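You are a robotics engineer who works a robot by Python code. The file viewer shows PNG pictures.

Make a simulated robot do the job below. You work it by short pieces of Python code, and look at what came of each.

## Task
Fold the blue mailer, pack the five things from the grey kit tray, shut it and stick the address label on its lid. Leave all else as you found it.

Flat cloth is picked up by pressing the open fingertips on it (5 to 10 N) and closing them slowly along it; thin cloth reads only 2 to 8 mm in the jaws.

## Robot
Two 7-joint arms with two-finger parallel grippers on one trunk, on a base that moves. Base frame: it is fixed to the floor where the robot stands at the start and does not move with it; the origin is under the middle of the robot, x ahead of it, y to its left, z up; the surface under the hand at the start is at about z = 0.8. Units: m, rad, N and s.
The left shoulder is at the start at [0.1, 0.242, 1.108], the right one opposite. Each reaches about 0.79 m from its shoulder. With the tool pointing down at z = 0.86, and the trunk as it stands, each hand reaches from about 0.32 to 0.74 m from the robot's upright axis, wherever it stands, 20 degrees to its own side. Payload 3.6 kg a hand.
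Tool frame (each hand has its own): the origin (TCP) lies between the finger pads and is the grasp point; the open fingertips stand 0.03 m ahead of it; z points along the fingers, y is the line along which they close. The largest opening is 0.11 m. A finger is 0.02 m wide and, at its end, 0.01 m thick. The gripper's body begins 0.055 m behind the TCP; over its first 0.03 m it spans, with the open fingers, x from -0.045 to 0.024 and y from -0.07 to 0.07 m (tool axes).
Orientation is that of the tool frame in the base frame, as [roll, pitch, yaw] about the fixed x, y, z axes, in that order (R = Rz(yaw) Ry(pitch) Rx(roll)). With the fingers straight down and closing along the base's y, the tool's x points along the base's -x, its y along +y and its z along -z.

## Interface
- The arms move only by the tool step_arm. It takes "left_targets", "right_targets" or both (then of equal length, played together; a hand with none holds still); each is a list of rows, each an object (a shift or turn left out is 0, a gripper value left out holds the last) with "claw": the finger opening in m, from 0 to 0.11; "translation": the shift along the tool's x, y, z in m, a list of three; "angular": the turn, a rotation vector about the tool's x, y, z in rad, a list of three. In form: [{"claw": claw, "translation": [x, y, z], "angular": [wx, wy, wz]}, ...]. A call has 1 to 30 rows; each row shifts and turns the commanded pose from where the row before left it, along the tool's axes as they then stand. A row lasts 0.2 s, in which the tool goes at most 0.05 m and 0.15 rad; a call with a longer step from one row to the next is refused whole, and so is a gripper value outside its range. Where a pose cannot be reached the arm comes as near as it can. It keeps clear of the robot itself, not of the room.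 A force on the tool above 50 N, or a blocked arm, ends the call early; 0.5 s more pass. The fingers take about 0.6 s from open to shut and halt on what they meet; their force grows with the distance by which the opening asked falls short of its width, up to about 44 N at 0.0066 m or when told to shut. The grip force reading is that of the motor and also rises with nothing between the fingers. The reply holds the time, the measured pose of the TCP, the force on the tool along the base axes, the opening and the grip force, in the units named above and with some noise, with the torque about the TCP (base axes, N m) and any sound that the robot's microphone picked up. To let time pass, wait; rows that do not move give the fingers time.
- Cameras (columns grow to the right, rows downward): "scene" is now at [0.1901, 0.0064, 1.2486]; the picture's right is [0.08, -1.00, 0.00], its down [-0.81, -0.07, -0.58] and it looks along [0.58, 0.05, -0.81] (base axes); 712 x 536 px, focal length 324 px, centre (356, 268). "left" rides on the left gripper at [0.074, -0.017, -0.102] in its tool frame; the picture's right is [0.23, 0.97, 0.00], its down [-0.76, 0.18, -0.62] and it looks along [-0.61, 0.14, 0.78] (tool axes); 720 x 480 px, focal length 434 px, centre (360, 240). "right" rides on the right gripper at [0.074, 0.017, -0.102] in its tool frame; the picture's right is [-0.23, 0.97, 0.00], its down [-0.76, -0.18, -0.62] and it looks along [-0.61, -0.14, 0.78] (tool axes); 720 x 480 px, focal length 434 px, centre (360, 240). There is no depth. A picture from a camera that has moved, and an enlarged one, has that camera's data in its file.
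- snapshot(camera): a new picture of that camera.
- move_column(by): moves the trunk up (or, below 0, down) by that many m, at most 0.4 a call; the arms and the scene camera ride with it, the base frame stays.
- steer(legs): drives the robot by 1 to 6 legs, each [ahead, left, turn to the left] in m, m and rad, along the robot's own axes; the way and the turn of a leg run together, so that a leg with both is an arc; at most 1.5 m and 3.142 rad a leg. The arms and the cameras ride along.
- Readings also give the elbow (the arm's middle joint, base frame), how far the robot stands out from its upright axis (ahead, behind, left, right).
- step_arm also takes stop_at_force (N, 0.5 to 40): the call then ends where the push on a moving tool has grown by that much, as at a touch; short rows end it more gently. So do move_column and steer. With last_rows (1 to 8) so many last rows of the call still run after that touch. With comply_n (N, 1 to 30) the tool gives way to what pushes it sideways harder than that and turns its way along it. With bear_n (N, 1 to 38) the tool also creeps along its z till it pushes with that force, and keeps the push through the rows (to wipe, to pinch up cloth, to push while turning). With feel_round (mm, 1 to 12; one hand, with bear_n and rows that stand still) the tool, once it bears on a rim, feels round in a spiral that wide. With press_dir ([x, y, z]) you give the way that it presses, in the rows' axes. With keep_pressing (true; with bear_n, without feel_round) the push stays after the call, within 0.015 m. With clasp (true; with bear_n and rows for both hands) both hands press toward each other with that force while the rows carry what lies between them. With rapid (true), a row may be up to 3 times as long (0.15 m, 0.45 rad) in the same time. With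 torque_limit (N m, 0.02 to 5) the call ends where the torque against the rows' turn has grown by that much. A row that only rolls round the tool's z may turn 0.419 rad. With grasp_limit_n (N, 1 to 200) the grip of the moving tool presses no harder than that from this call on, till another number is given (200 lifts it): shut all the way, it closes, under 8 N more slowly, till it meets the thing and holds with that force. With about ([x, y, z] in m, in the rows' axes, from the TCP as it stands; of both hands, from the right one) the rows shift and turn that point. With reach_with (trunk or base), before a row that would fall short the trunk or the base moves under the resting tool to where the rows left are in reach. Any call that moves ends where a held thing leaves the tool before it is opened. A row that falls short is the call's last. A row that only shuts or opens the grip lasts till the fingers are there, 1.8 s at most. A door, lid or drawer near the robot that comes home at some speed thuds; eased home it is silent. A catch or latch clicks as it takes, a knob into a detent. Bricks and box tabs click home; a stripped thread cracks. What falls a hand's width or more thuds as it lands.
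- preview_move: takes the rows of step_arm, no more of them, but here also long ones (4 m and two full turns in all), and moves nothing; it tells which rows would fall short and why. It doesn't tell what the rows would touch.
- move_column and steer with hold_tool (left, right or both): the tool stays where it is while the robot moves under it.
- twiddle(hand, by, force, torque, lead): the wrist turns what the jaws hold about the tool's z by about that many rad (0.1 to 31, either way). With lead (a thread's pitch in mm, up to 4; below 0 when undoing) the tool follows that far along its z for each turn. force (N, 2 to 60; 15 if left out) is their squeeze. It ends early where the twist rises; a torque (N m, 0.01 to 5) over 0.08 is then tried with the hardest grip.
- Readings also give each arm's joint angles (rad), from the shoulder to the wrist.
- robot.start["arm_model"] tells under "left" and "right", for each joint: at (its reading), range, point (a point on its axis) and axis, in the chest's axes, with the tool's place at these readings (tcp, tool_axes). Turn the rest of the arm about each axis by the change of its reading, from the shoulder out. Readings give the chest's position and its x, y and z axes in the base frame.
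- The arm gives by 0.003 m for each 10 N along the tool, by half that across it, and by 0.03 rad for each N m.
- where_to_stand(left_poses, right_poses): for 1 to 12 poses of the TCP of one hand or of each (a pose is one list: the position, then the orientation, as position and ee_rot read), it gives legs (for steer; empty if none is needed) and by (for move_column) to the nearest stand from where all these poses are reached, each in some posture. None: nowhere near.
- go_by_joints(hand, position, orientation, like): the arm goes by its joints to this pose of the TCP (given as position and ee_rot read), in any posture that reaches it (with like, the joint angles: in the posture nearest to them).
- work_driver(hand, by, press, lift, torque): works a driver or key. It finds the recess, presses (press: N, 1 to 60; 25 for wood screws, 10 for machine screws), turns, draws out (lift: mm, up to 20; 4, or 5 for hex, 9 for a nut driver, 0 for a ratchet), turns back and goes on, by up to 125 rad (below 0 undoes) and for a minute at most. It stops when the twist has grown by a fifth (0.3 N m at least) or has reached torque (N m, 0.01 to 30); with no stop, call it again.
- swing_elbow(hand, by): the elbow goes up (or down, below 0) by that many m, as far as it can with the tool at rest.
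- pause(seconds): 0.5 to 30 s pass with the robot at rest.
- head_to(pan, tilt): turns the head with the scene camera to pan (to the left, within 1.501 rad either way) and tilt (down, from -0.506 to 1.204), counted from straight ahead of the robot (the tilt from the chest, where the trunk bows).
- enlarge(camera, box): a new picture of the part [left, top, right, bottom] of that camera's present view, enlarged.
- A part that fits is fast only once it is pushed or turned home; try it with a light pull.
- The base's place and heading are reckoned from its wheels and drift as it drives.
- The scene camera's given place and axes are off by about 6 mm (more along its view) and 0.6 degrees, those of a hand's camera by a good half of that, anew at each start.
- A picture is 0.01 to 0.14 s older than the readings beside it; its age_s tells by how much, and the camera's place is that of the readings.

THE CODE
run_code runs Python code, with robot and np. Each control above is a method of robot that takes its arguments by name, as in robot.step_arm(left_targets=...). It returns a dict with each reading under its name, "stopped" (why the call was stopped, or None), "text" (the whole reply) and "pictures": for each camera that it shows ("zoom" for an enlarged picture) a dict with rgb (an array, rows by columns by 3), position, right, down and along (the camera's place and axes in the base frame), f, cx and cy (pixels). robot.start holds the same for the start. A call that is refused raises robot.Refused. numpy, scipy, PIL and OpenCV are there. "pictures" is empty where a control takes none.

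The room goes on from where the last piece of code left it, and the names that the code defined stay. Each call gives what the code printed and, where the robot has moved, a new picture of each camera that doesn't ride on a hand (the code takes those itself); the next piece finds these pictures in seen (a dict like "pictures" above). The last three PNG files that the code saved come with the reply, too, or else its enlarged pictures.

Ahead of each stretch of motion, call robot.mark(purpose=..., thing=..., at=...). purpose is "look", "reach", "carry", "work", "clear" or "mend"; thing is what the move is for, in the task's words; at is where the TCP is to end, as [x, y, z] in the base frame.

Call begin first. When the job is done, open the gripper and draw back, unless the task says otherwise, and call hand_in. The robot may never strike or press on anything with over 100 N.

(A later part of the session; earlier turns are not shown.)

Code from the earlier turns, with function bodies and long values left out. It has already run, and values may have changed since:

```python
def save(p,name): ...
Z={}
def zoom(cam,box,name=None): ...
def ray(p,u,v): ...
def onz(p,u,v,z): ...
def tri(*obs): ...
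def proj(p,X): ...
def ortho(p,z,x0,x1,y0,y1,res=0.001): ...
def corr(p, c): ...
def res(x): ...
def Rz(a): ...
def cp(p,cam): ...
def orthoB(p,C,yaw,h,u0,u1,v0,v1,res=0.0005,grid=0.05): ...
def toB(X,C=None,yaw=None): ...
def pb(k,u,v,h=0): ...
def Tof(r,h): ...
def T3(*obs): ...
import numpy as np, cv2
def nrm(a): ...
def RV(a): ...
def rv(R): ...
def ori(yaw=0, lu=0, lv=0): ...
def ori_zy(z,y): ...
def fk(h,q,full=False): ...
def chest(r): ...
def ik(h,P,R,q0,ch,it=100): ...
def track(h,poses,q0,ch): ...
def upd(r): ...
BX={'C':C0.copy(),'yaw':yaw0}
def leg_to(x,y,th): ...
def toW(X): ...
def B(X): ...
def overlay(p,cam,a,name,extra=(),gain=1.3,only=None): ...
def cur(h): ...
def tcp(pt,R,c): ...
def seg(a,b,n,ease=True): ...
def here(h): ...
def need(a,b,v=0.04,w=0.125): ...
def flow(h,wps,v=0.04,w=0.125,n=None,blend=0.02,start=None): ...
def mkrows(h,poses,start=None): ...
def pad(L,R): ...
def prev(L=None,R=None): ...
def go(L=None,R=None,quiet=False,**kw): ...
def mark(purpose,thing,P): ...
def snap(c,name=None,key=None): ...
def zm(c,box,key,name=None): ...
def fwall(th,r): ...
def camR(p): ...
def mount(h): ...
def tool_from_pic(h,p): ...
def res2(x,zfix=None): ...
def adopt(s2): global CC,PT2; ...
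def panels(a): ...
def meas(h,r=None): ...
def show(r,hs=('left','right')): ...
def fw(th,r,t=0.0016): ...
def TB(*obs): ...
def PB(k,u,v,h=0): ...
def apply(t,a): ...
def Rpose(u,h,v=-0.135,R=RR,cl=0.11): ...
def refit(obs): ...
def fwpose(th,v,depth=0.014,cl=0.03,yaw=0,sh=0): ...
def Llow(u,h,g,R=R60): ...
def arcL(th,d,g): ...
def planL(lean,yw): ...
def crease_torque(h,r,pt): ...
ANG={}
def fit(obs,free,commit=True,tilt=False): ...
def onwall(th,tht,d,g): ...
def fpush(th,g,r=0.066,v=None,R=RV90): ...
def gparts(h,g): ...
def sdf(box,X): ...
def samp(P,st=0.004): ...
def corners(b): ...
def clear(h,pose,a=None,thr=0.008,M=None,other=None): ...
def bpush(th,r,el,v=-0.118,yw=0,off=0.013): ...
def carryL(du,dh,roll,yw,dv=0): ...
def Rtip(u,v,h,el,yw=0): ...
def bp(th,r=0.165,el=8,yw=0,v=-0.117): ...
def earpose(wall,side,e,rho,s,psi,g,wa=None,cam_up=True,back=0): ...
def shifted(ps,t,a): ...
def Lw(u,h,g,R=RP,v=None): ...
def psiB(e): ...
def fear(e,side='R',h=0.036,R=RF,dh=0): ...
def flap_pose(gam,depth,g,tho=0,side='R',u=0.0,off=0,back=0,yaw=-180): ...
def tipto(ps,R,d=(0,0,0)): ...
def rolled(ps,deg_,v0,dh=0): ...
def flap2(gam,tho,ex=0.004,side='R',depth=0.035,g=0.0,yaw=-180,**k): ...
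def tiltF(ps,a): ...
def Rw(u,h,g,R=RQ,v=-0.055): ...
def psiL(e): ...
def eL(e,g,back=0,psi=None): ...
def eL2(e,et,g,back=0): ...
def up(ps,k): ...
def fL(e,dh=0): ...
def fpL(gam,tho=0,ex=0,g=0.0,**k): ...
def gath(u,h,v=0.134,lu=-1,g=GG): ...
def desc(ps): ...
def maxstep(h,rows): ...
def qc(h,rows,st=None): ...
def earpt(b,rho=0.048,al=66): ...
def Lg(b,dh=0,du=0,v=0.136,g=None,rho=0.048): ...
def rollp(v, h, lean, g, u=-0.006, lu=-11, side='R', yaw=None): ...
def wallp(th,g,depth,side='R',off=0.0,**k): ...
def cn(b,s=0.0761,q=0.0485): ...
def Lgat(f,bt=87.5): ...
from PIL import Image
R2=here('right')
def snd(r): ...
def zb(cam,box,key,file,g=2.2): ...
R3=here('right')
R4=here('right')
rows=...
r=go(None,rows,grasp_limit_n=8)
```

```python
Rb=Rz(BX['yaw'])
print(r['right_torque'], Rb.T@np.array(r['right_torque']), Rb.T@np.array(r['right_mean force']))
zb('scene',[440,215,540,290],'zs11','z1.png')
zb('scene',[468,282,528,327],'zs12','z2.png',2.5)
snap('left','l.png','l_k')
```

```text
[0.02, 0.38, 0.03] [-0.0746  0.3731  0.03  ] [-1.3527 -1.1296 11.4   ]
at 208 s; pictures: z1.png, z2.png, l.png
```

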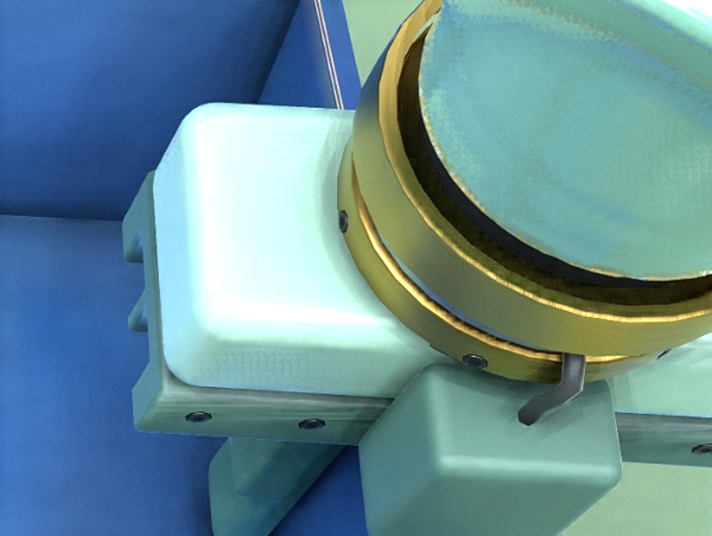

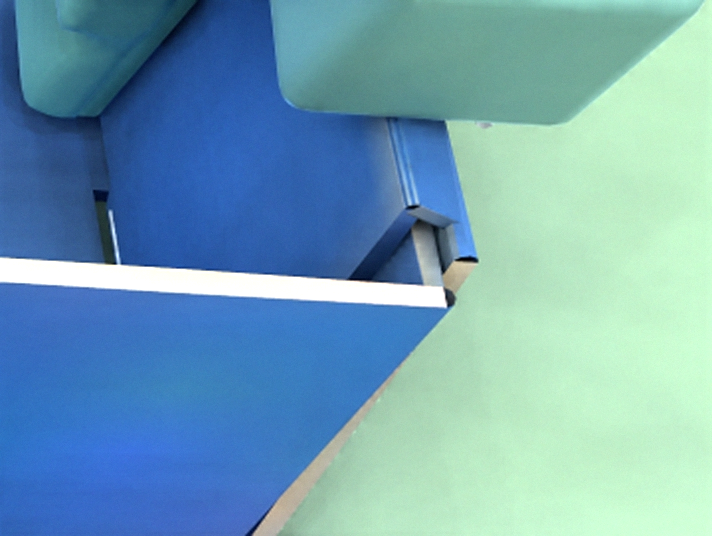

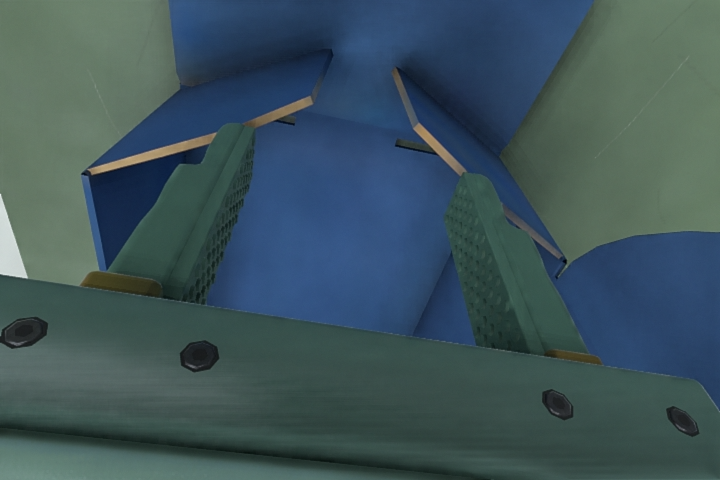

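```python
def crop(key,box,sc,g=2.0):
    im=Image.fromarray(np.clip(Z[key]['rgb'].astype(float)*g,0,255).astype('uint8')).crop(box)
    return im.resize((int(im.width*sc),int(im.height*sc)),Image.BICUBIC)
def sheet(ims,name):
    W=sum(i.width for i in ims); H=max(i.height for i in ims); o=Image.new('RGB',(W,H)); x=0
    for i in ims: o.paste(i,(x,0)); x+=i.width
    o.save(name)
sheet([crop('zs2',(515,270,595,370),5,1.6),crop('zs3',(120,255,200,355),5,1.6),crop('zs1',(70,255,150,355),5,1.6)],'c1.png')
sheet([crop('r_d',(100,0,190,130),5,1.6),crop('r_e',(110,0,200,130),5,1.4),crop('r_f',(125,0,215,130),5,1.6)],'c2.png')
sheet([crop('zs10',(260,180,330,280),6,2.5),crop('zs9',(260,180,330,280),6,2.5),crop('zs12',(65,135,170,285),4,2.5)],'c3.png')
```

```text
at 208 s; pictures: c1.png, c2.png, c3.png
```

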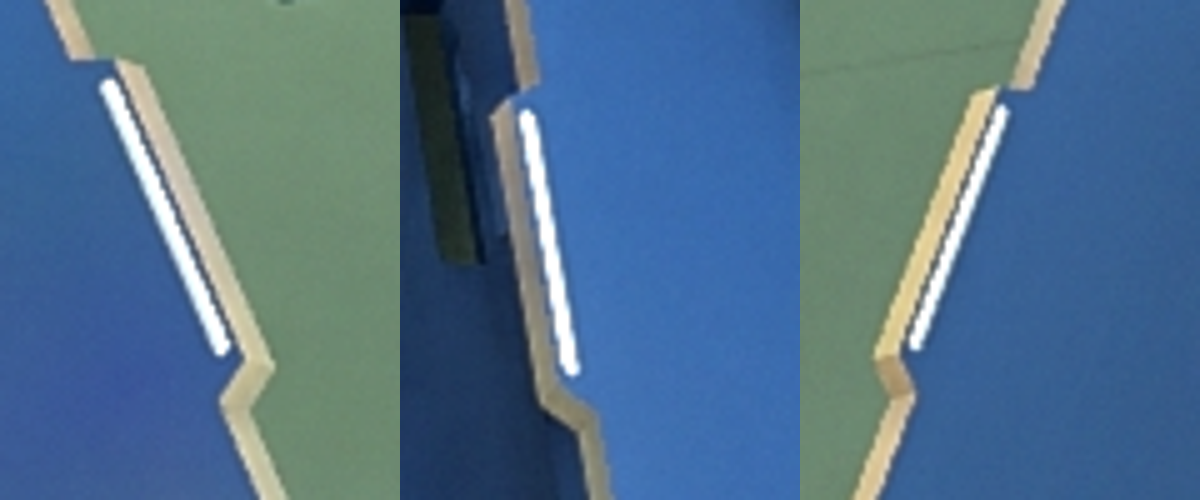

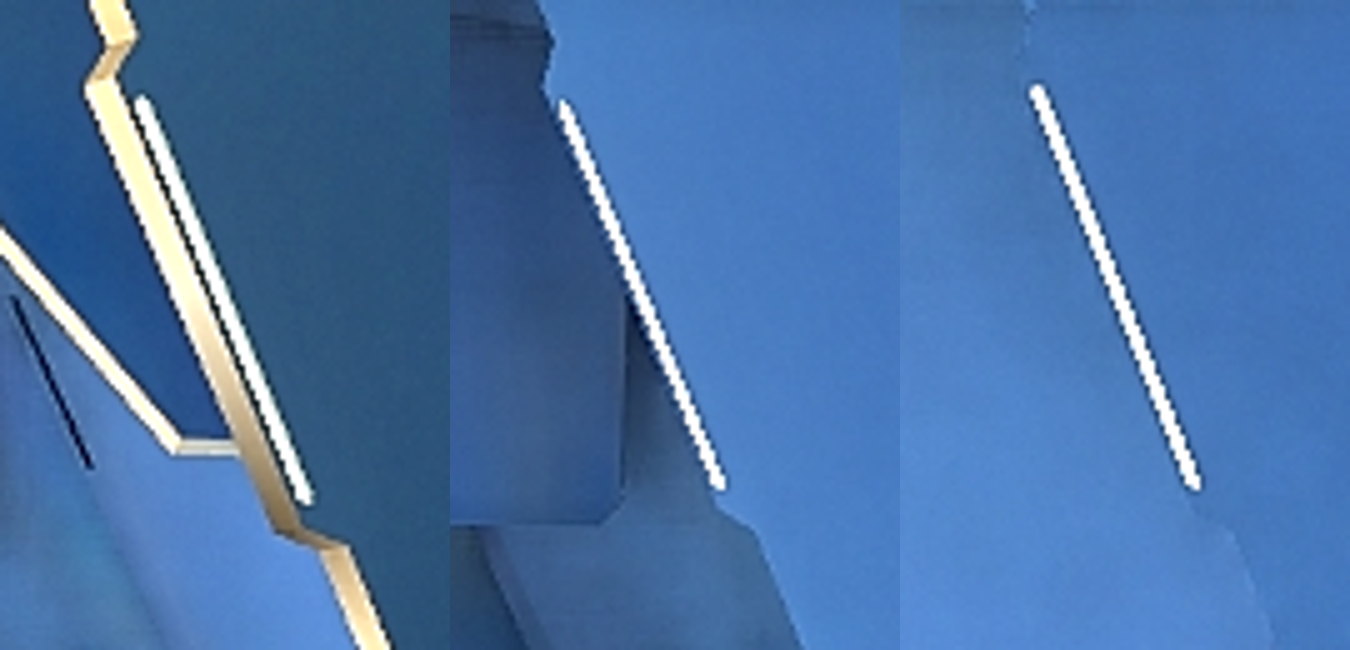

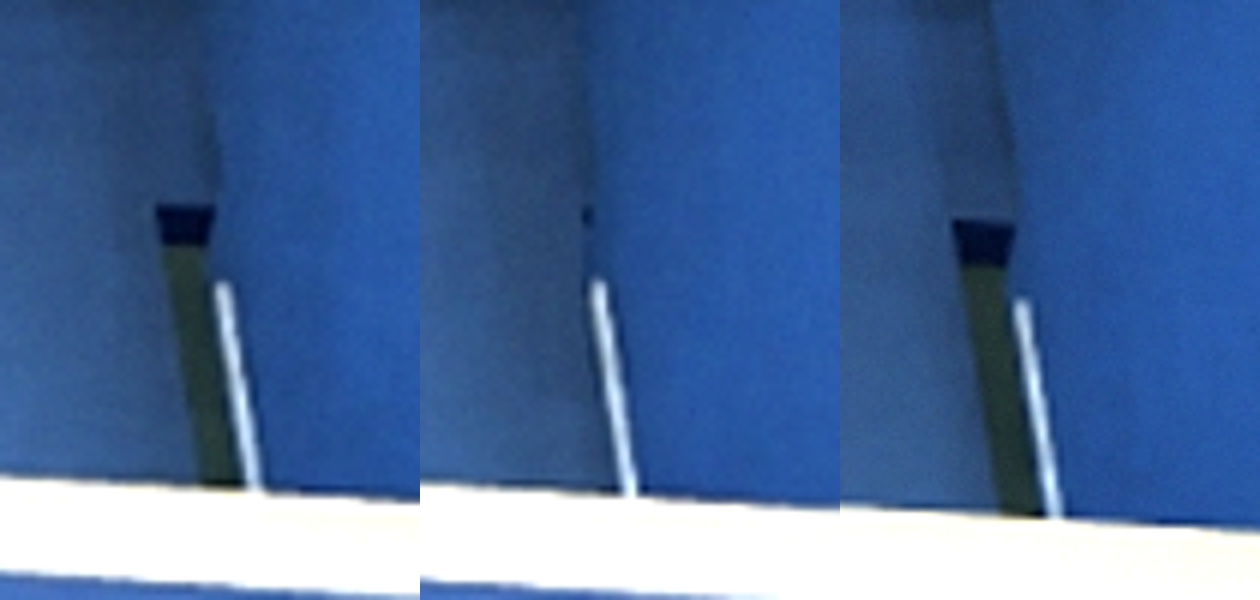

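```python
R5=here('right')
rows=[(R5[0]+np.array([0,0,-d]),R5[1],0.0100) for d in (0,0.002,0.004,0.0055,0.0055)]
r=go(None,rows,grasp_limit_n=200)
print(snd(r))
zb('scene',[440,270,530,340],'zs13','z1.png')
snap('right','r.png','r_l')
```

```text
t 209.4 stopped: None
  right B [-0.0124 -0.1197  0.0344] F [ 1.1 -2.8 21.2] gap 0.0103 gf 4.6 q [ 1.8   0.73 -1.86  2.06 -2.33  1.53  0.96]
   stops so far : 2, the hardest at 68 N
   right err mm [-0.6  2.8  7.4] deg [-0.   0.7  0. ]
[]
at 210 s; pictures: scene, z1.png, r.png
```

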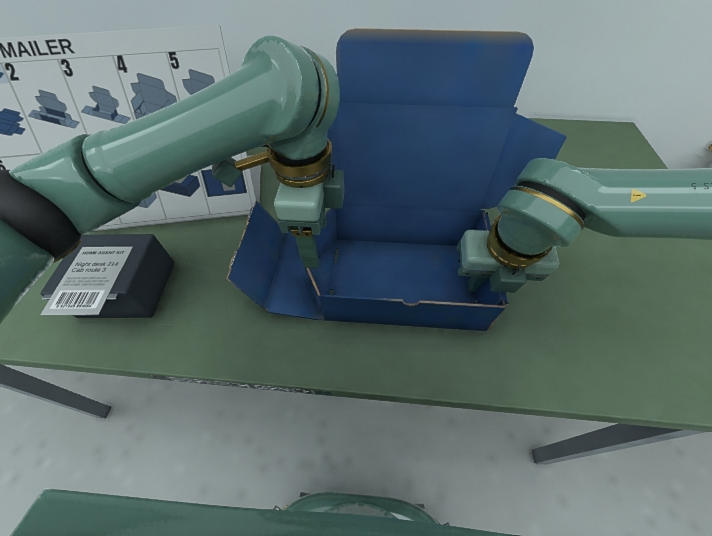

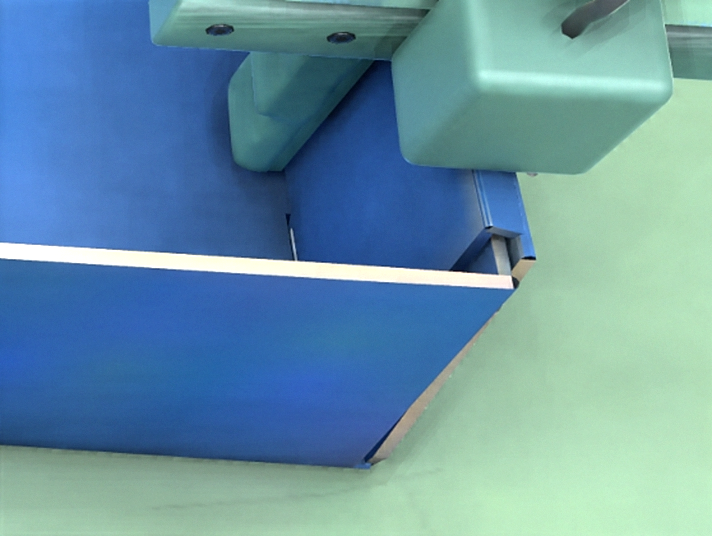

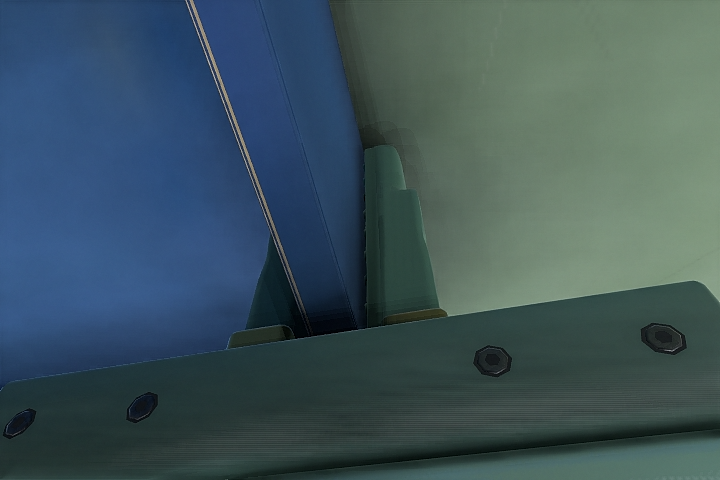

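```python
R6=here('right')
rows=[(R6[0]+np.array([0,-d,0]),R6[1],0.0135) for d in (0.0015,0.003,0.004,0.004)]
r=go(None,rows)
print(snd(r)); print(Rb.T@np.array(r['right_torque']))
zb('scene',[440,270,530,340],'zs14','z1.png')
snap('right','r.png','r_m')
```

```text
t 210.7 stopped: None
  right B [-0.0121 -0.1209  0.0327] F [ 1.8  8.3 16.6] gap 0.0133 gf 0.0 q [ 1.8   0.73 -1.86  2.06 -2.34  1.53  0.96]
   heard : click, click
   stops so far : 2, the hardest at 68 N
   right err mm [-0.3  5.6  5.8] deg [-0.2  0.8 -0.2]
['heard: click, click']
[-0.4139  0.8129 -0.34  ]
at 211 s; pictures: scene, z1.png, r.png
```

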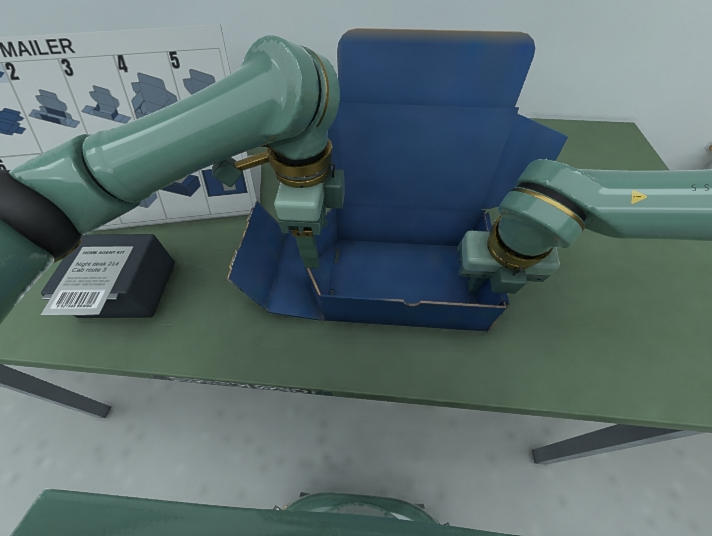

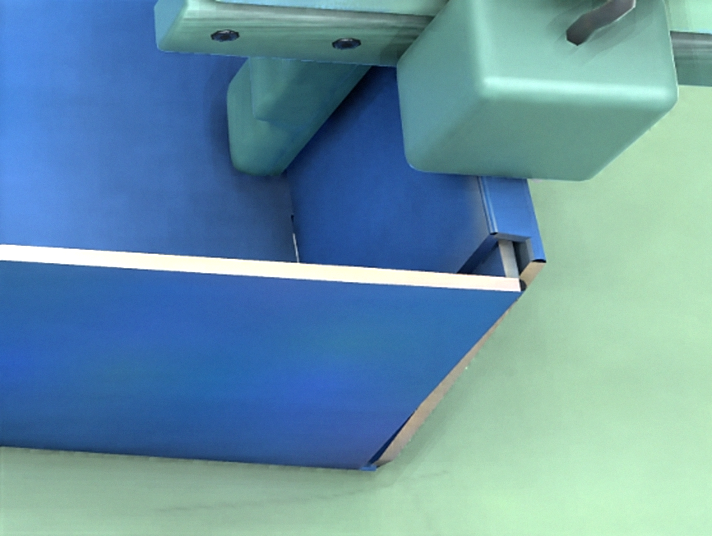

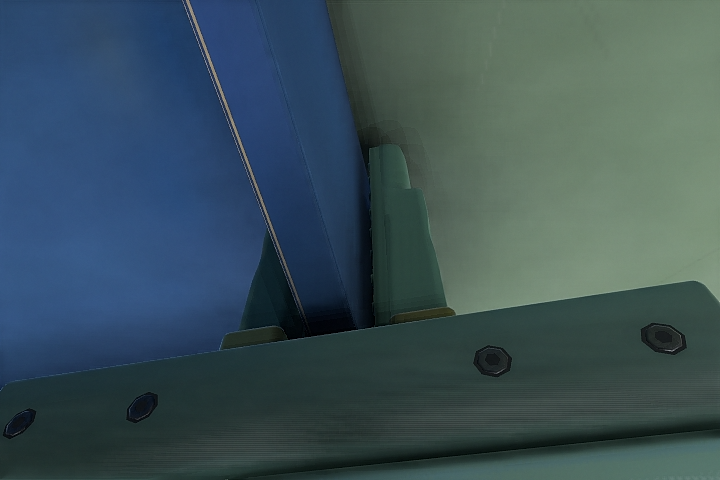

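```python
ANG.update(F=85,B=85,oR=90,iR=180,FR=90,BR=90,oL=15,iL=55,FL=65,BL=66)
def rl(v,h,lean,g,u=0.0,lu=-14): return rollp(v,h,lean,g,u=u,lu=lu,side='L',yaw=0)
def wl(th,g,depth,off=0.0): return wallp(th,g,depth,side='L',off=off,u=0.0,lu=-14,yaw=0)
Lc=here('left')
l1=(Lc[0]+np.array([0,0.004,0.04]),Lc[1],0.08)
l2=(np.array([-0.01,0.215,0.172]),ori(-50,-6,10),0.08)
l3=(np.array([-0.012,0.285,0.160]),ori(-15,-12,22),0.08)
l4=rl(0.258,0.088,30,0.08)
LA=qc('left',flow('left',[l1,l2,l3,l4],v=0.035,w=0.125,blend=0.015))
LA=[(LA[0][0],LA[0][1],0.068)]+LA[1:]
print(len(LA),maxstep('left',LA))
for p in LA: print(desc(p),clear('left',p,ANG,0.02,other=here('right')))
LB=[rl(0.240,0.084,33,0.08),rl(0.222,0.086,37,0.08),rl(0.204,0.089,41,0.08),rl(0.186,0.089,44,0.08),rl(0.170,0.085,47,0.08),rl(0.158,0.080,48,0.08)]
later=[rl(0.149,0.073,50,0.08),wl(49,0.06,0.012),wl(70,0.06,0.012),wl(89,0.056,0.012),wl(90,0.03,0.05),wl(90,0.0135,0.08)]
for p in LB+later: print(desc(p),[c for c in clear('left',p,ANG,0.02,other=here('right')) if 'oL' not in c and 'iL' not in c])
print(prev(LA+LB+later,None))
```

```text
17 [0.025 0.125]
P=[0.0001 0.1394 0.1285] z=[ 0.  0. -1.] y=[1. 0. 0.] c=0.068 ['tip-/FL 19', 'tip+/BL 18']
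P=[-0.0005  0.1452  0.1452] z=[ 0.002 -0.011 -1.   ] y=[0.999 0.039 0.002] c=0.08 []
P=[-0.0019  0.1556  0.1495] z=[ 0.011 -0.04  -0.999] y=[0.99  0.139 0.005] c=0.08 []
P=[-0.0034  0.1667  0.1537] z=[ 0.022 -0.068 -0.997] y=[0.97  0.243 0.005] c=0.08 []
P=[-0.005   0.1784  0.1581] z=[ 0.037 -0.097 -0.995] y=[0.937 0.349 0.001] c=0.08 []
P=[-0.0066  0.1904  0.1627] z=[ 0.057 -0.125 -0.991] y=[ 0.891  0.454 -0.006] c=0.08 []
P=[-0.0083  0.2027  0.1674] z=[ 0.079 -0.15  -0.985] y=[ 0.832  0.555 -0.018] c=0.08 []
P=[-0.0099  0.2153  0.1712] z=[ 0.105 -0.173 -0.979] y=[ 0.76   0.648 -0.034] c=0.08 []
P=[-0.0104  0.228   0.1698] z=[ 0.114 -0.214 -0.97 ] y=[ 0.683  0.726 -0.08 ] c=0.08 []
P=[-0.0107  0.2408  0.1676] z=[ 0.128 -0.253 -0.959] y=[ 0.597  0.791 -0.13 ] c=0.08 []
P=[-0.0111  0.2533  0.1654] z=[ 0.146 -0.29  -0.946] y=[ 0.506  0.844 -0.18 ] c=0.08 []
P=[-0.0114  0.2656  0.1633] z=[ 0.167 -0.322 -0.932] y=[ 0.411  0.882 -0.231] c=0.08 []
P=[-0.0118  0.2774  0.1613] z=[ 0.191 -0.35  -0.917] y=[ 0.316  0.907 -0.28 ] c=0.08 []
P=[-0.0114  0.2874  0.1521] z=[ 0.21  -0.381 -0.901] y=[ 0.225  0.915 -0.334] c=0.08 []
P=[-0.0099  0.2946  0.1311] z=[ 0.218 -0.42  -0.881] y=[ 0.144  0.906 -0.397] c=0.08 []
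P=[-0.0085  0.3012  0.1113] z=[ 0.229 -0.455 -0.86 ] y=[ 0.069  0.889 -0.452] c=0.08 ['tip-/iL 8']
P=[-0.0073  0.3072  0.0932] z=[ 0.242 -0.485 -0.84 ] y=[ 0.     0.866 -0.5  ] c=0.08 ['tip-/iL 14']
P=[-0.0073  0.2894  0.0866] z=[ 0.242 -0.528 -0.814] y=[ 0.     0.839 -0.545] c=0.08 []
P=[-0.0073  0.2715  0.0852] z=[ 0.242 -0.584 -0.775] y=[ 0.     0.799 -0.602] c=0.08 []
P=[-0.0073  0.2533  0.0847] z=[ 0.242 -0.637 -0.732] y=[ 0.     0.755 -0.656] c=0.08 []
P=[-0.0073  0.235   0.0822] z=[ 0.242 -0.674 -0.698] y=[ 0.     0.719 -0.695] c=0.08 []
P=[-0.0073  0.2186  0.0756] z=[ 0.242 -0.71  -0.662] y=[ 0.     0.682 -0.731] c=0.08 ['tip+/table 18']
P=[-0.0073  0.2064  0.0698] z=[ 0.242 -0.721 -0.649] y=[ 0.     0.669 -0.743] c=0.08 ['tip-/FL 12', 'tip-/BL 16', 'tip+/table 12']
P=[-0.0073  0.197   0.0611] z=[ 0.242 -0.743 -0.624] y=[ 0.     0.643 -0.766] c=0.08 ['tip-/FL 8', 'tip-/BL 9', 'tip+/table 3', 'fing+/table 19']
P=[-0.0073  0.1682  0.0944] z=[ 0.242 -0.637 -0.732] y=[ 0.     0.755 -0.656] c=0.06 ['tip+/FL 19']
P=[-0.0073  0.131   0.1042] z=[ 0.242 -0.332 -0.912] y=[ 0.     0.94  -0.342] c=0.06 ['tip+/FL 6', 'tip+/BL 8']
P=[-0.0073  0.0983  0.1011] z=[ 0.242 -0.017 -0.97 ] y=[ 0.     1.    -0.017] c=0.056 ['tip+/FL 17', 'tip+/BL 16']
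P=[-0.0073  0.1095  0.0626] z=[ 0.242  0.    -0.97 ] y=[0. 1. 0.] c=0.03 ['tip+/FL 15', 'fing+/FL 10', 'tip+/BL 16', 'fing+/BL 18']
P=[-0.0073  0.1178  0.0326] z=[ 0.242  0.    -0.97 ] y=[0. 1. 0.] c=0.0135 ['tip+/base 2', 'tip-/base 1', 'tip+/FL 14', 'fing+/FL 6', 'brk+/FL 1', 'body/FL 1', 'tip+/BL 15', 'fing+/BL 16', 'brk+/BL 14', 'tip+/table 3', 'tip-/table 3']
preview: 29 rows: every row is in reach
True
at 211 s; pictures: scene
```

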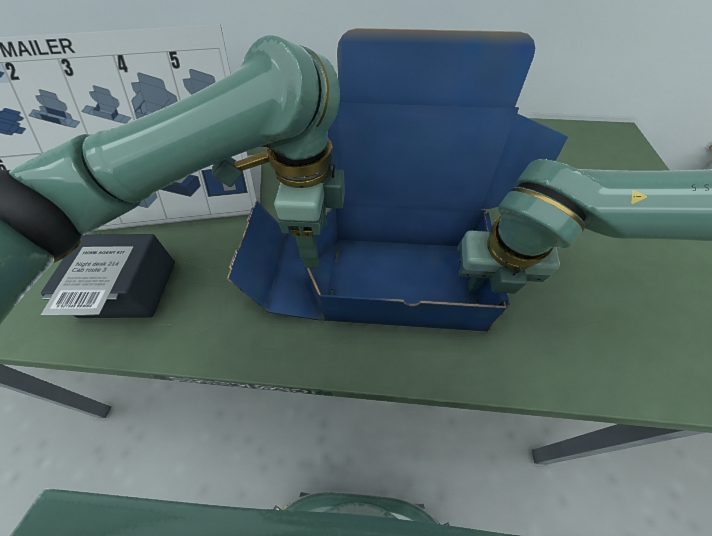

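```python
l4=rl(0.262,0.088,30,0.08)
LA=qc('left',flow('left',[l1,l2,l3,l4],v=0.035,w=0.125,blend=0.015))
LA=[(LA[0][0],LA[0][1],0.068)]+LA[1:]
R7=here('right'); Rh=[(R7[0]+np.array([0,0.0025,0.001]),R7[1],0.0135)]
mark('reach','left side flap of the mailer',l4[0])
r=go(LA,Rh)
snap('left','l.png','l_n'); zb('scene',[215,180,415,330],'zs15','z1.png',1.4)
```

```text
t 215.2 stopped: None
  left B [-0.0049  0.3112  0.0936] F [ 0.9 -0.2  0.8] gap 0.0797 gf 0.1 q [ 1.06  1.25 -0.88  2.07  1.96 -1.32  1.12]
  right B [-0.0126 -0.121   0.0325] F [ 1.4  1.3 15.6] gap 0.0133 gf 0.0 q [ 1.8   0.74 -1.86  2.07 -2.34  1.52  0.96]
   stops so far : 2, the hardest at 68 N
   left err mm [ 2.3 -0.   0.4] deg [-0.1 -0.3  0.1]
   right err mm [-0.8  3.   4.6] deg [ 0.2  0.8 -0. ]
at 215 s; pictures: scene, l.png, z1.png
```

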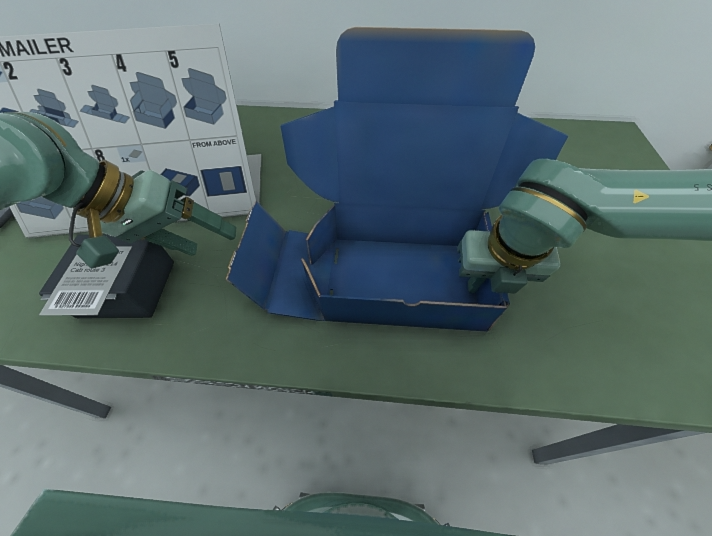

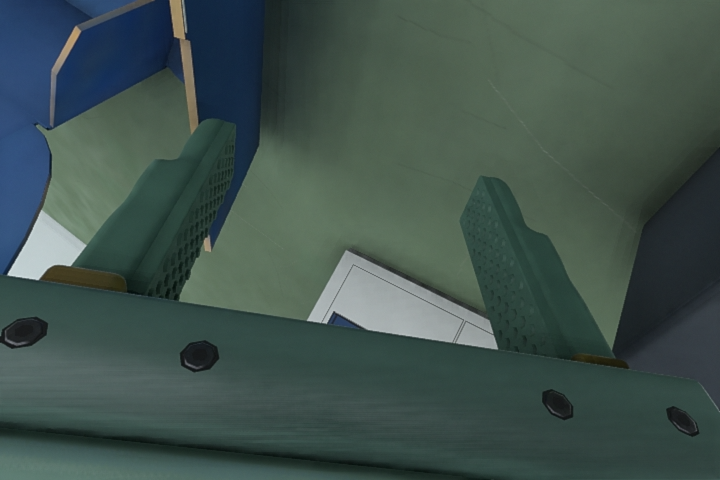

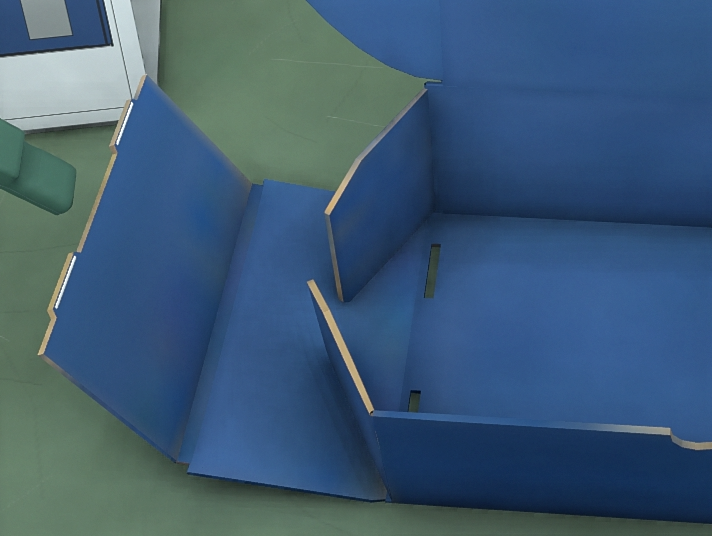

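```python
obs=[('zs15',265,179,'oL',1),('zs15',189,472,'oL',2),('zs15',146,75,'iL',1),('zs15',42,355,'iL',2),('zs15',374,412,'F',1),('zs15',388,500,'F',0),('zs15',311,281,'FL',2),
('zs15',343,301,'BL',1),('zs15',327,213,'BL',2),('zs15',360,158,'BL',3),('zs15',427,90,'BL',4),('zs15',432,244,'slot11',2),('zs15',440,244,'slot11',3),('zs15',425,297,'slot11',1),('zs15',433,297,'slot11',0),('zs15',411,391,'slot1-1',1),('zs15',420,391,'slot1-1',0),
('l_n',52,127,'BL',4),('l_n',53,70,'BL',3),('l_n',77,28,'BL',2),('l_n',167,68,'base',0),('l_n',208,250,'iL',1)]
f=fit(obs,['oL','iL','F','B','FL','BL'],commit=True)
overlay(Z['zs15'],'scene',ANG,'os.png'); overlay(Z['l_n'],'left',ANG,'ol.png')
print({k:np.round(v,4).tolist() for k,v in panels(ANG).items() if k in('FL','BL','oL','iL')})
```

```text
{'x': 0.1, 'y': 0.2, 'yaw': 0.2, 'oL': 9.8, 'iL': 54.4, 'F': 86.4, 'B': 86.1, 'FL': 61.6, 'BL': 62.7} res px [3.5 1.7 0.1 1.1 2.6 4.6 0.8 3.1 1.5 3.1 2.3 0.5 1.5 1.4 2.  0.6 0.9 0.4 2.  0.9 3.3 1.7]
{'FL': [[-0.0818, 0.1199, 0.004], [-0.0146, 0.1564, 0.0082], [-0.0184, 0.1564, 0.0688], [-0.0401, 0.145, 0.0789], [-0.0866, 0.1199, 0.0794]], 'BL': [[0.0819, 0.1199, 0.004], [0.0139, 0.155, 0.0086], [0.018, 0.155, 0.0691], [0.04, 0.1441, 0.0791], [0.087, 0.1199, 0.0794]], 'oL': [[0.0826, 0.1229, 0.0], [0.0826, 0.2049, 0.0142], [-0.0826, 0.2049, 0.0142], [-0.0826, 0.1229, 0.0]], 'iL': [[0.0786, 0.21, 0.0179], [0.0756, 0.2447, 0.0899], [-0.0756, 0.2447, 0.0899], [-0.0786, 0.21, 0.0179]]}
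at 215 s; pictures: os.png, ol.png
```

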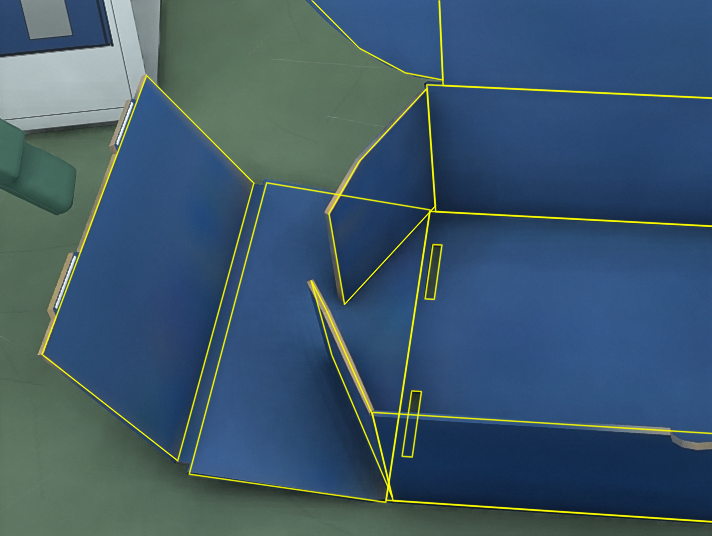

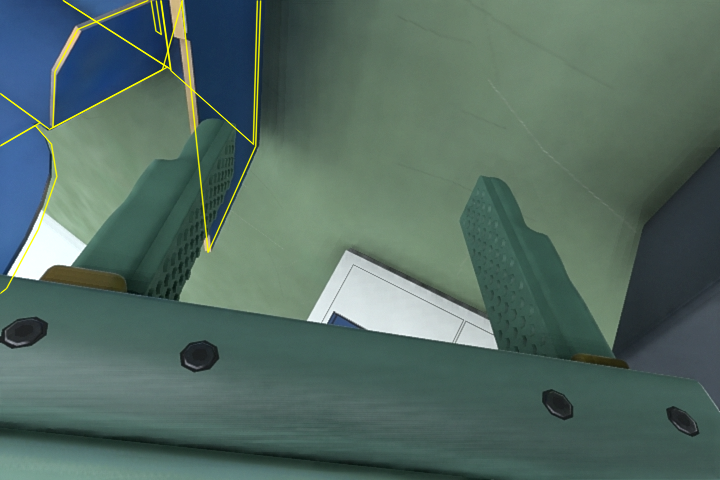

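```python
LB=[rl(0.255,0.073,30,0.08),rl(0.236,0.073,31,0.08),rl(0.217,0.076,33,0.08),rl(0.198,0.076,35,0.08),rl(0.181,0.072,37,0.08),rl(0.169,0.067,38,0.08),rl(0.162,0.065,39,0.08),rl(0.156,0.066,40,0.08)]
print(maxstep('left',LB))
for p in LB: print(desc(p),[c for c in clear('left',p,ANG,0.02,other=here('right')) if 'oL' not in c and 'iL' not in c])
mark('work','left side wall of the mailer (fold up)',LB[-1][0])
r=go(LB,None)
snap('left','l.png','l_o'); zb('scene',[215,180,415,330],'zs16','z1.png',1.6)
```

```text
[0.019 0.035]
P=[-0.0073  0.3042  0.0782] z=[ 0.242 -0.485 -0.84 ] y=[ 0.     0.866 -0.5  ] c=0.08 ['fing+/printer 18', 'brk+/printer 13', 'body/printer 11']
P=[-0.0073  0.2853  0.0773] z=[ 0.242 -0.5   -0.832] y=[ 0.     0.857 -0.515] c=0.08 ['body/printer 20']
P=[-0.0073  0.2664  0.0786] z=[ 0.242 -0.528 -0.814] y=[ 0.     0.839 -0.545] c=0.08 []
P=[-0.0073  0.2475  0.0769] z=[ 0.242 -0.557 -0.795] y=[ 0.     0.819 -0.574] c=0.08 []
P=[-0.0073  0.2305  0.0712] z=[ 0.242 -0.584 -0.775] y=[ 0.     0.799 -0.602] c=0.08 ['tip-/FL 18', 'tip+/table 17']
P=[-0.0073  0.2184  0.0653] z=[ 0.242 -0.597 -0.765] y=[ 0.     0.788 -0.616] c=0.08 ['tip-/FL 10', 'tip-/BL 13', 'tip+/table 11']
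P=[-0.0073  0.2114  0.0624] z=[ 0.242 -0.611 -0.754] y=[ 0.     0.777 -0.629] c=0.08 ['tip-/FL 8', 'tip-/BL 9', 'tip+/table 8']
P=[-0.0073  0.2054  0.0626] z=[ 0.242 -0.624 -0.743] y=[ 0.     0.766 -0.643] c=0.08 ['tip-/FL 7', 'tip-/BL 8', 'tip+/table 7']
t 217.2 stopped: None
  left B [-0.0075  0.2108  0.0645] F [ 0.4 14.8  1.4] gap 0.0786 gf 0.0 q [ 0.98  1.03 -0.93  2.1   1.72 -1.14  1.27]
   stops so far : 2, the hardest at 68 N
   left err mm [-0.2  5.5  1.9] deg [-0.5 -0.3  0.3]
at 217 s; pictures: scene, l.png, z1.png
```

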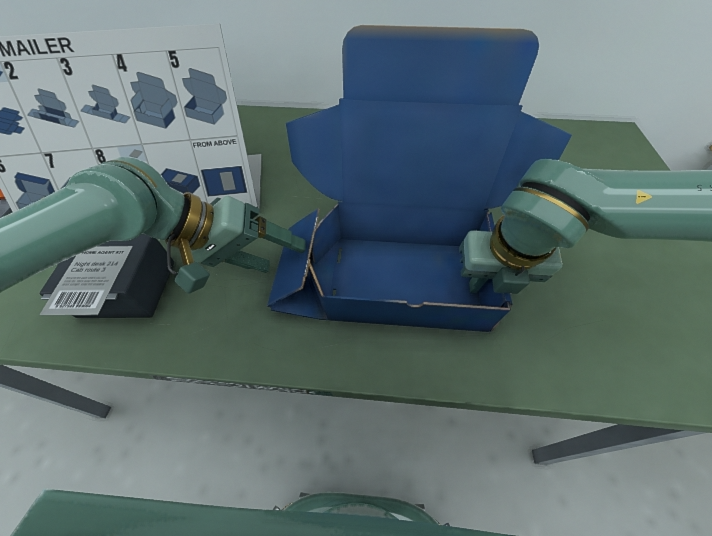

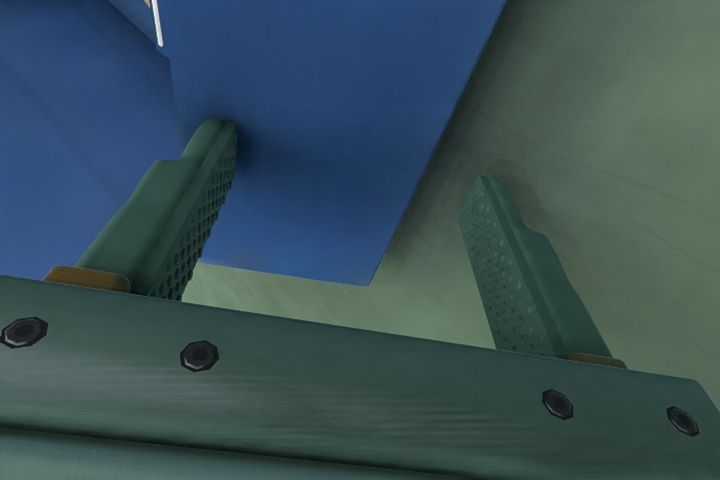

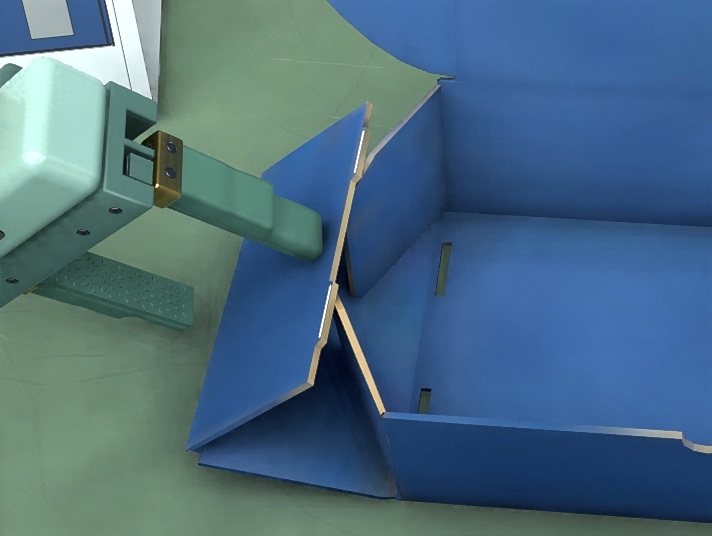

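```python
obs=[('zs16',199,463,'oL',2),('zs16',369,102,'iL',1),('zs16',312,386,'iL',2),('zs16',189,451,'iL',3),('zs16',385,413,'F',1),('zs16',398,498,'F',0),
('zs16',355,296,'BL',1),('zs16',438,87,'BL',4),('zs16',444,243,'slot11',2),('zs16',452,243,'slot11',3),('zs16',436,295,'slot11',1),('zs16',444,295,'slot11',0),('zs16',422,389,'slot1-1',1),('zs16',431,389,'slot1-1',0),('zs16',337,300,'FL',3),
('l_o',370,286,'iL',0)]
a0=dict(ANG); ANG.update(iL=120,oL=13)
f=fit(obs,['oL','iL','F','B','FL','BL'],commit=False)
print(r['text'])
```

```text
{'x': 0.7, 'y': -3.7, 'yaw': -0.5, 'oL': 10.6, 'iL': 125.2, 'F': 85.3, 'B': 85.9, 'FL': 62.3, 'BL': 62.6} res px [4.1 2.9 3.  4.6 3.8 3.9 4.2 2.1 1.8 0.8 1.6 1.4 2.1 1.1 7.2 5.8]
time_s: 217.2
left_position: [0.5401, 0.0186, 0.8668]
left_ee_rot: [-2.421, 0.191, 3.065]
left_wrist_force: [4.0, 14.3, 1.4]
left_torque: [-0.2, 0.05, 0.0]
left_finger_gap: 0.0786
left_grasp_force: 0.0
left_joint angles: [0.981, 1.03, -0.929, 2.105, 1.721, -1.141, 1.271]
left_elbow: [0.3849, 0.3966, 0.9843]
right_position: [0.4505, -0.3031, 0.8359]
right_ee_rot: [-3.141, -0.18, -0.25]
right_wrist_force: [-2.3, -7.4, 16.8]
right_torque: [0.23, 0.77, 0.03]
right_finger_gap: 0.0137
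right_grasp_force: 2.3
right_joint angles: [1.803, 0.744, -1.861, 2.072, -2.334, 1.525, 0.955]
right_elbow: [0.2681, -0.5298, 1.0978]
left joints allow a turn about the tool's z of: [4.363, -1.745]
trunk travel left (down, up): [-0.224, 0.539]
robot x, y, heading: [0.037, -0.029, -0.247]
stands out: [0.552, 0.317, 0.573, 0.5]
chest position: [0.1121, -0.0452, 1.1093]
chest axes: [[0.945, -0.2372, -0.2252], [0.2432, 0.97, -0.0012], [0.2187, -0.0536, 0.9743]]
head pan, tilt: [0.084, 0.948]
stops so far: 2, the hardest at 68 N
at 217 s; pictures: none, as the robot has not moved
```

```python
f=fit(obs,['oL','iL','F','B','FL','BL'],commit=True)
Lb=[rl(0.172,0.066,39,0.08),rl(0.184,0.071,38,0.08),rl(0.188,0.073,38,0.08)]
A6=dict(ANG,iL=103)
def rg(v,h,g,u=0.0,yaw=-270,lv=0):
    R=ori(yaw,0,lv); return (np.array([u,v,h])-0.03*R[:,2],R,g)
R8=here('right'); print(desc(R8))
q0=(R8[0]+np.array([0,0.0,0.012]),R8[1],0.026)
q1=(R8[0]+np.array([-0.008,0.003,0.095]),ori(-182,-11,0),0.03)
q2=(np.array([-0.018,-0.02,0.145]),ori(-222,-7,0),0.05)
q3=(np.array([-0.002,0.115,0.138]),ori(-264,-1,0),0.072)
q4=rg(0.139,0.090,0.072)
RE=qc('right',[q0]+flow('right',[q1,q2,q3,q4],v=0.04,w=0.125,blend=0.015,start=q0))
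print(len(RE),maxstep('right',RE))
for p in RE: print(desc(p),clear('right',p,A6,0.012,other=Lb[-1]))
dr=[rg(0.139,0.075,0.072),rg(0.113,0.075,0.062)]
print(clear('right',dr[0],A6,0.025,other=Lb[-1]), clear('right',dr[1],dict(A6,oL=35,iL=92,FL=90,BL=90),0.025,other=rl(0.162,0.094,45,0.08)))
print(prev(Lb,RE+dr))
```

```text
{'x': 0.7, 'y': -3.7, 'yaw': -0.5, 'oL': 10.6, 'iL': 125.2, 'F': 85.3, 'B': 85.9, 'FL': 62.3, 'BL': 62.6} res px [4.1 2.9 3.  4.6 3.8 3.9 4.2 2.1 1.8 0.8 1.6 1.4 2.1 1.1 7.2 5.8]
P=[-0.012  -0.1205  0.0279] z=[ 0.191  0.001 -0.982] y=[ 0.005 -1.     0.   ] c=0.0135
18 [0.03 0.12]
P=[-0.012  -0.1205  0.0399] z=[ 0.191  0.001 -0.982] y=[ 0.005 -1.     0.   ] c=0.026 ['tip-/base 9', 'body/FR 9', 'motor/FR 8', 'tip+/oR 11', 'fing+/oR 11', 'body/oR 5', 'motor/oR 4', 'tip-/iR 9', 'fing-/iR 9', 'brk-/iR 12', 'body/iR 5', 'motor/iR 4', 'tip+/table 11', 'tip-/table 11']
P=[-0.0146 -0.1195  0.0668] z=[ 0.191  0.001 -0.982] y=[-0.008 -1.    -0.002] c=0.026 ['tip+/oR 10', 'fing+/oR 10', 'tip-/iR 10', 'fing-/iR 10']
P=[-0.0174 -0.1185  0.0963] z=[ 0.191  0.    -0.982] y=[-0.022 -1.    -0.005] c=0.026 ['tip+/FR 11', 'tip+/oR 8', 'tip-/iR 11']
P=[-0.0197 -0.1145  0.1216] z=[ 0.189 -0.001 -0.982] y=[-0.05  -0.999 -0.009] c=0.030453025991011077 ['tip+/oR 9']
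P=[-0.0196 -0.1006  0.1268] z=[ 0.179 -0.004 -0.984] y=[-0.153 -0.988 -0.024] c=0.030453025991011077 ['tip+/oR 12', 'tip+/iR 12']
P=[-0.0193 -0.0852  0.1303] z=[ 0.168 -0.005 -0.986] y=[-0.26  -0.965 -0.039] c=0.036629553944431716 []
P=[-0.019  -0.0692  0.1339] z=[ 0.157 -0.006 -0.988] y=[-0.368 -0.928 -0.053] c=0.036629553944431716 []
P=[-0.0187 -0.0529  0.1376] z=[ 0.145 -0.006 -0.989] y=[-0.473 -0.879 -0.064] c=0.043246887631146605 []
P=[-0.0183 -0.0364  0.1413] z=[ 0.133 -0.003 -0.991] y=[-0.573 -0.816 -0.074] c=0.043246887631146605 []
P=[-0.0177 -0.0191  0.1445] z=[ 0.122 -0.    -0.993] y=[-0.666 -0.742 -0.081] c=0.050055397619844476 []
P=[-0.0154  0.0021  0.1439] z=[ 0.105 -0.005 -0.994] y=[-0.749 -0.658 -0.076] c=0.05359502572007486 []
P=[-0.0128  0.0235  0.1427] z=[ 0.089 -0.008 -0.996] y=[-0.822 -0.566 -0.068] c=0.05359502572007486 []
P=[-0.0104  0.0444  0.1417] z=[ 0.072 -0.01  -0.997] y=[-0.881 -0.469 -0.059] c=0.06049374447492882 []
P=[-0.008   0.0646  0.1406] z=[ 0.056 -0.009 -0.998] y=[-0.928 -0.369 -0.049] c=0.06049374447492882 []
P=[-0.0057  0.0839  0.1396] z=[ 0.041 -0.007 -0.999] y=[-0.962 -0.27  -0.038] c=0.06693291336823819 []
P=[-0.0035  0.1021  0.1387] z=[ 0.027 -0.003 -1.   ] y=[-0.984 -0.174 -0.026] c=0.072 []
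P=[-0.0016  0.1201  0.1336] z=[ 0.014 -0.    -1.   ] y=[-0.996 -0.083 -0.014] c=0.072 []
P=[0.    0.139 0.12 ] z=[ 0.  0. -1.] y=[-1. -0.  0.] c=0.072 ['tip+/FL 10', 'tip-/BL 11']
['tip+/FL -5', 'tip-/BL -4'] ['tip+/FL -3', 'tip-/BL -3', 'tip+/iL 24', 'fing+/iL 21', 'tip-/iL 24', 'fing-/iL 21']
preview: 20 rows: every row is in reach
True
at 217 s; pictures: scene
```

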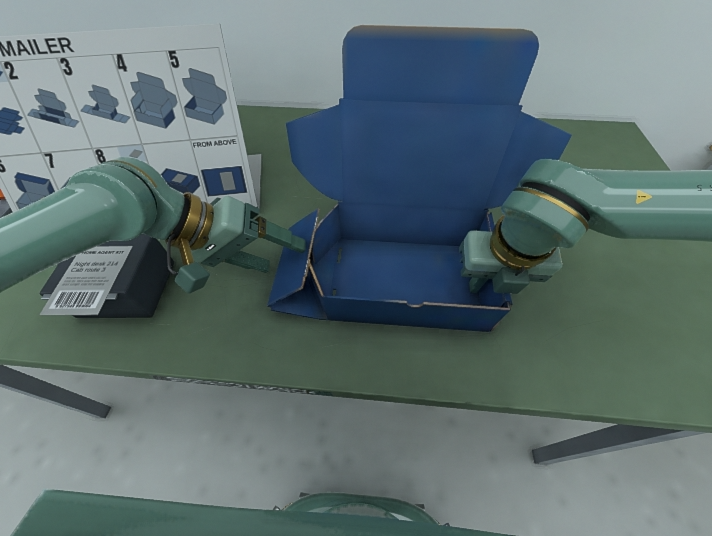

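```python
Lb=[rl(0.178,0.068,39,0.08),rl(0.202,0.075,38,0.08),rl(0.222,0.077,36,0.08)]
Rr=[here('right')]*3+RE
mark('mend','left ears of the mailer (wedged under the side flap)',RE[-1][0])
r=go(Lb,Rr)
snap('right','r.png','r_p'); zb('scene',[215,180,415,330],'zs17','z1.png',1.6)
```

```text
t 222.8 stopped: None
  left B [-0.0067  0.2693  0.0774] F [0.1 0.8 0.6] gap 0.0799 gf 0.0 q [ 1.01  1.16 -0.9   2.08  1.89 -1.22  1.15]
  right B [0.0001 0.1411 0.118 ] F [0.3 0.5 0. ] gap 0.0714 gf 0.0 q [ 1.78 -0.09 -1.53  1.31 -2.24  1.97  2.33]
   stops so far : 2, the hardest at 68 N
   left err mm [ 0.6 -2.2  0.4] deg [-0.   0.  -0.1]
   right err mm [ 0.1  2.1 -2. ] deg [-0.1 -0.1  0.1]
at 223 s; pictures: scene, r.png, z1.png
```

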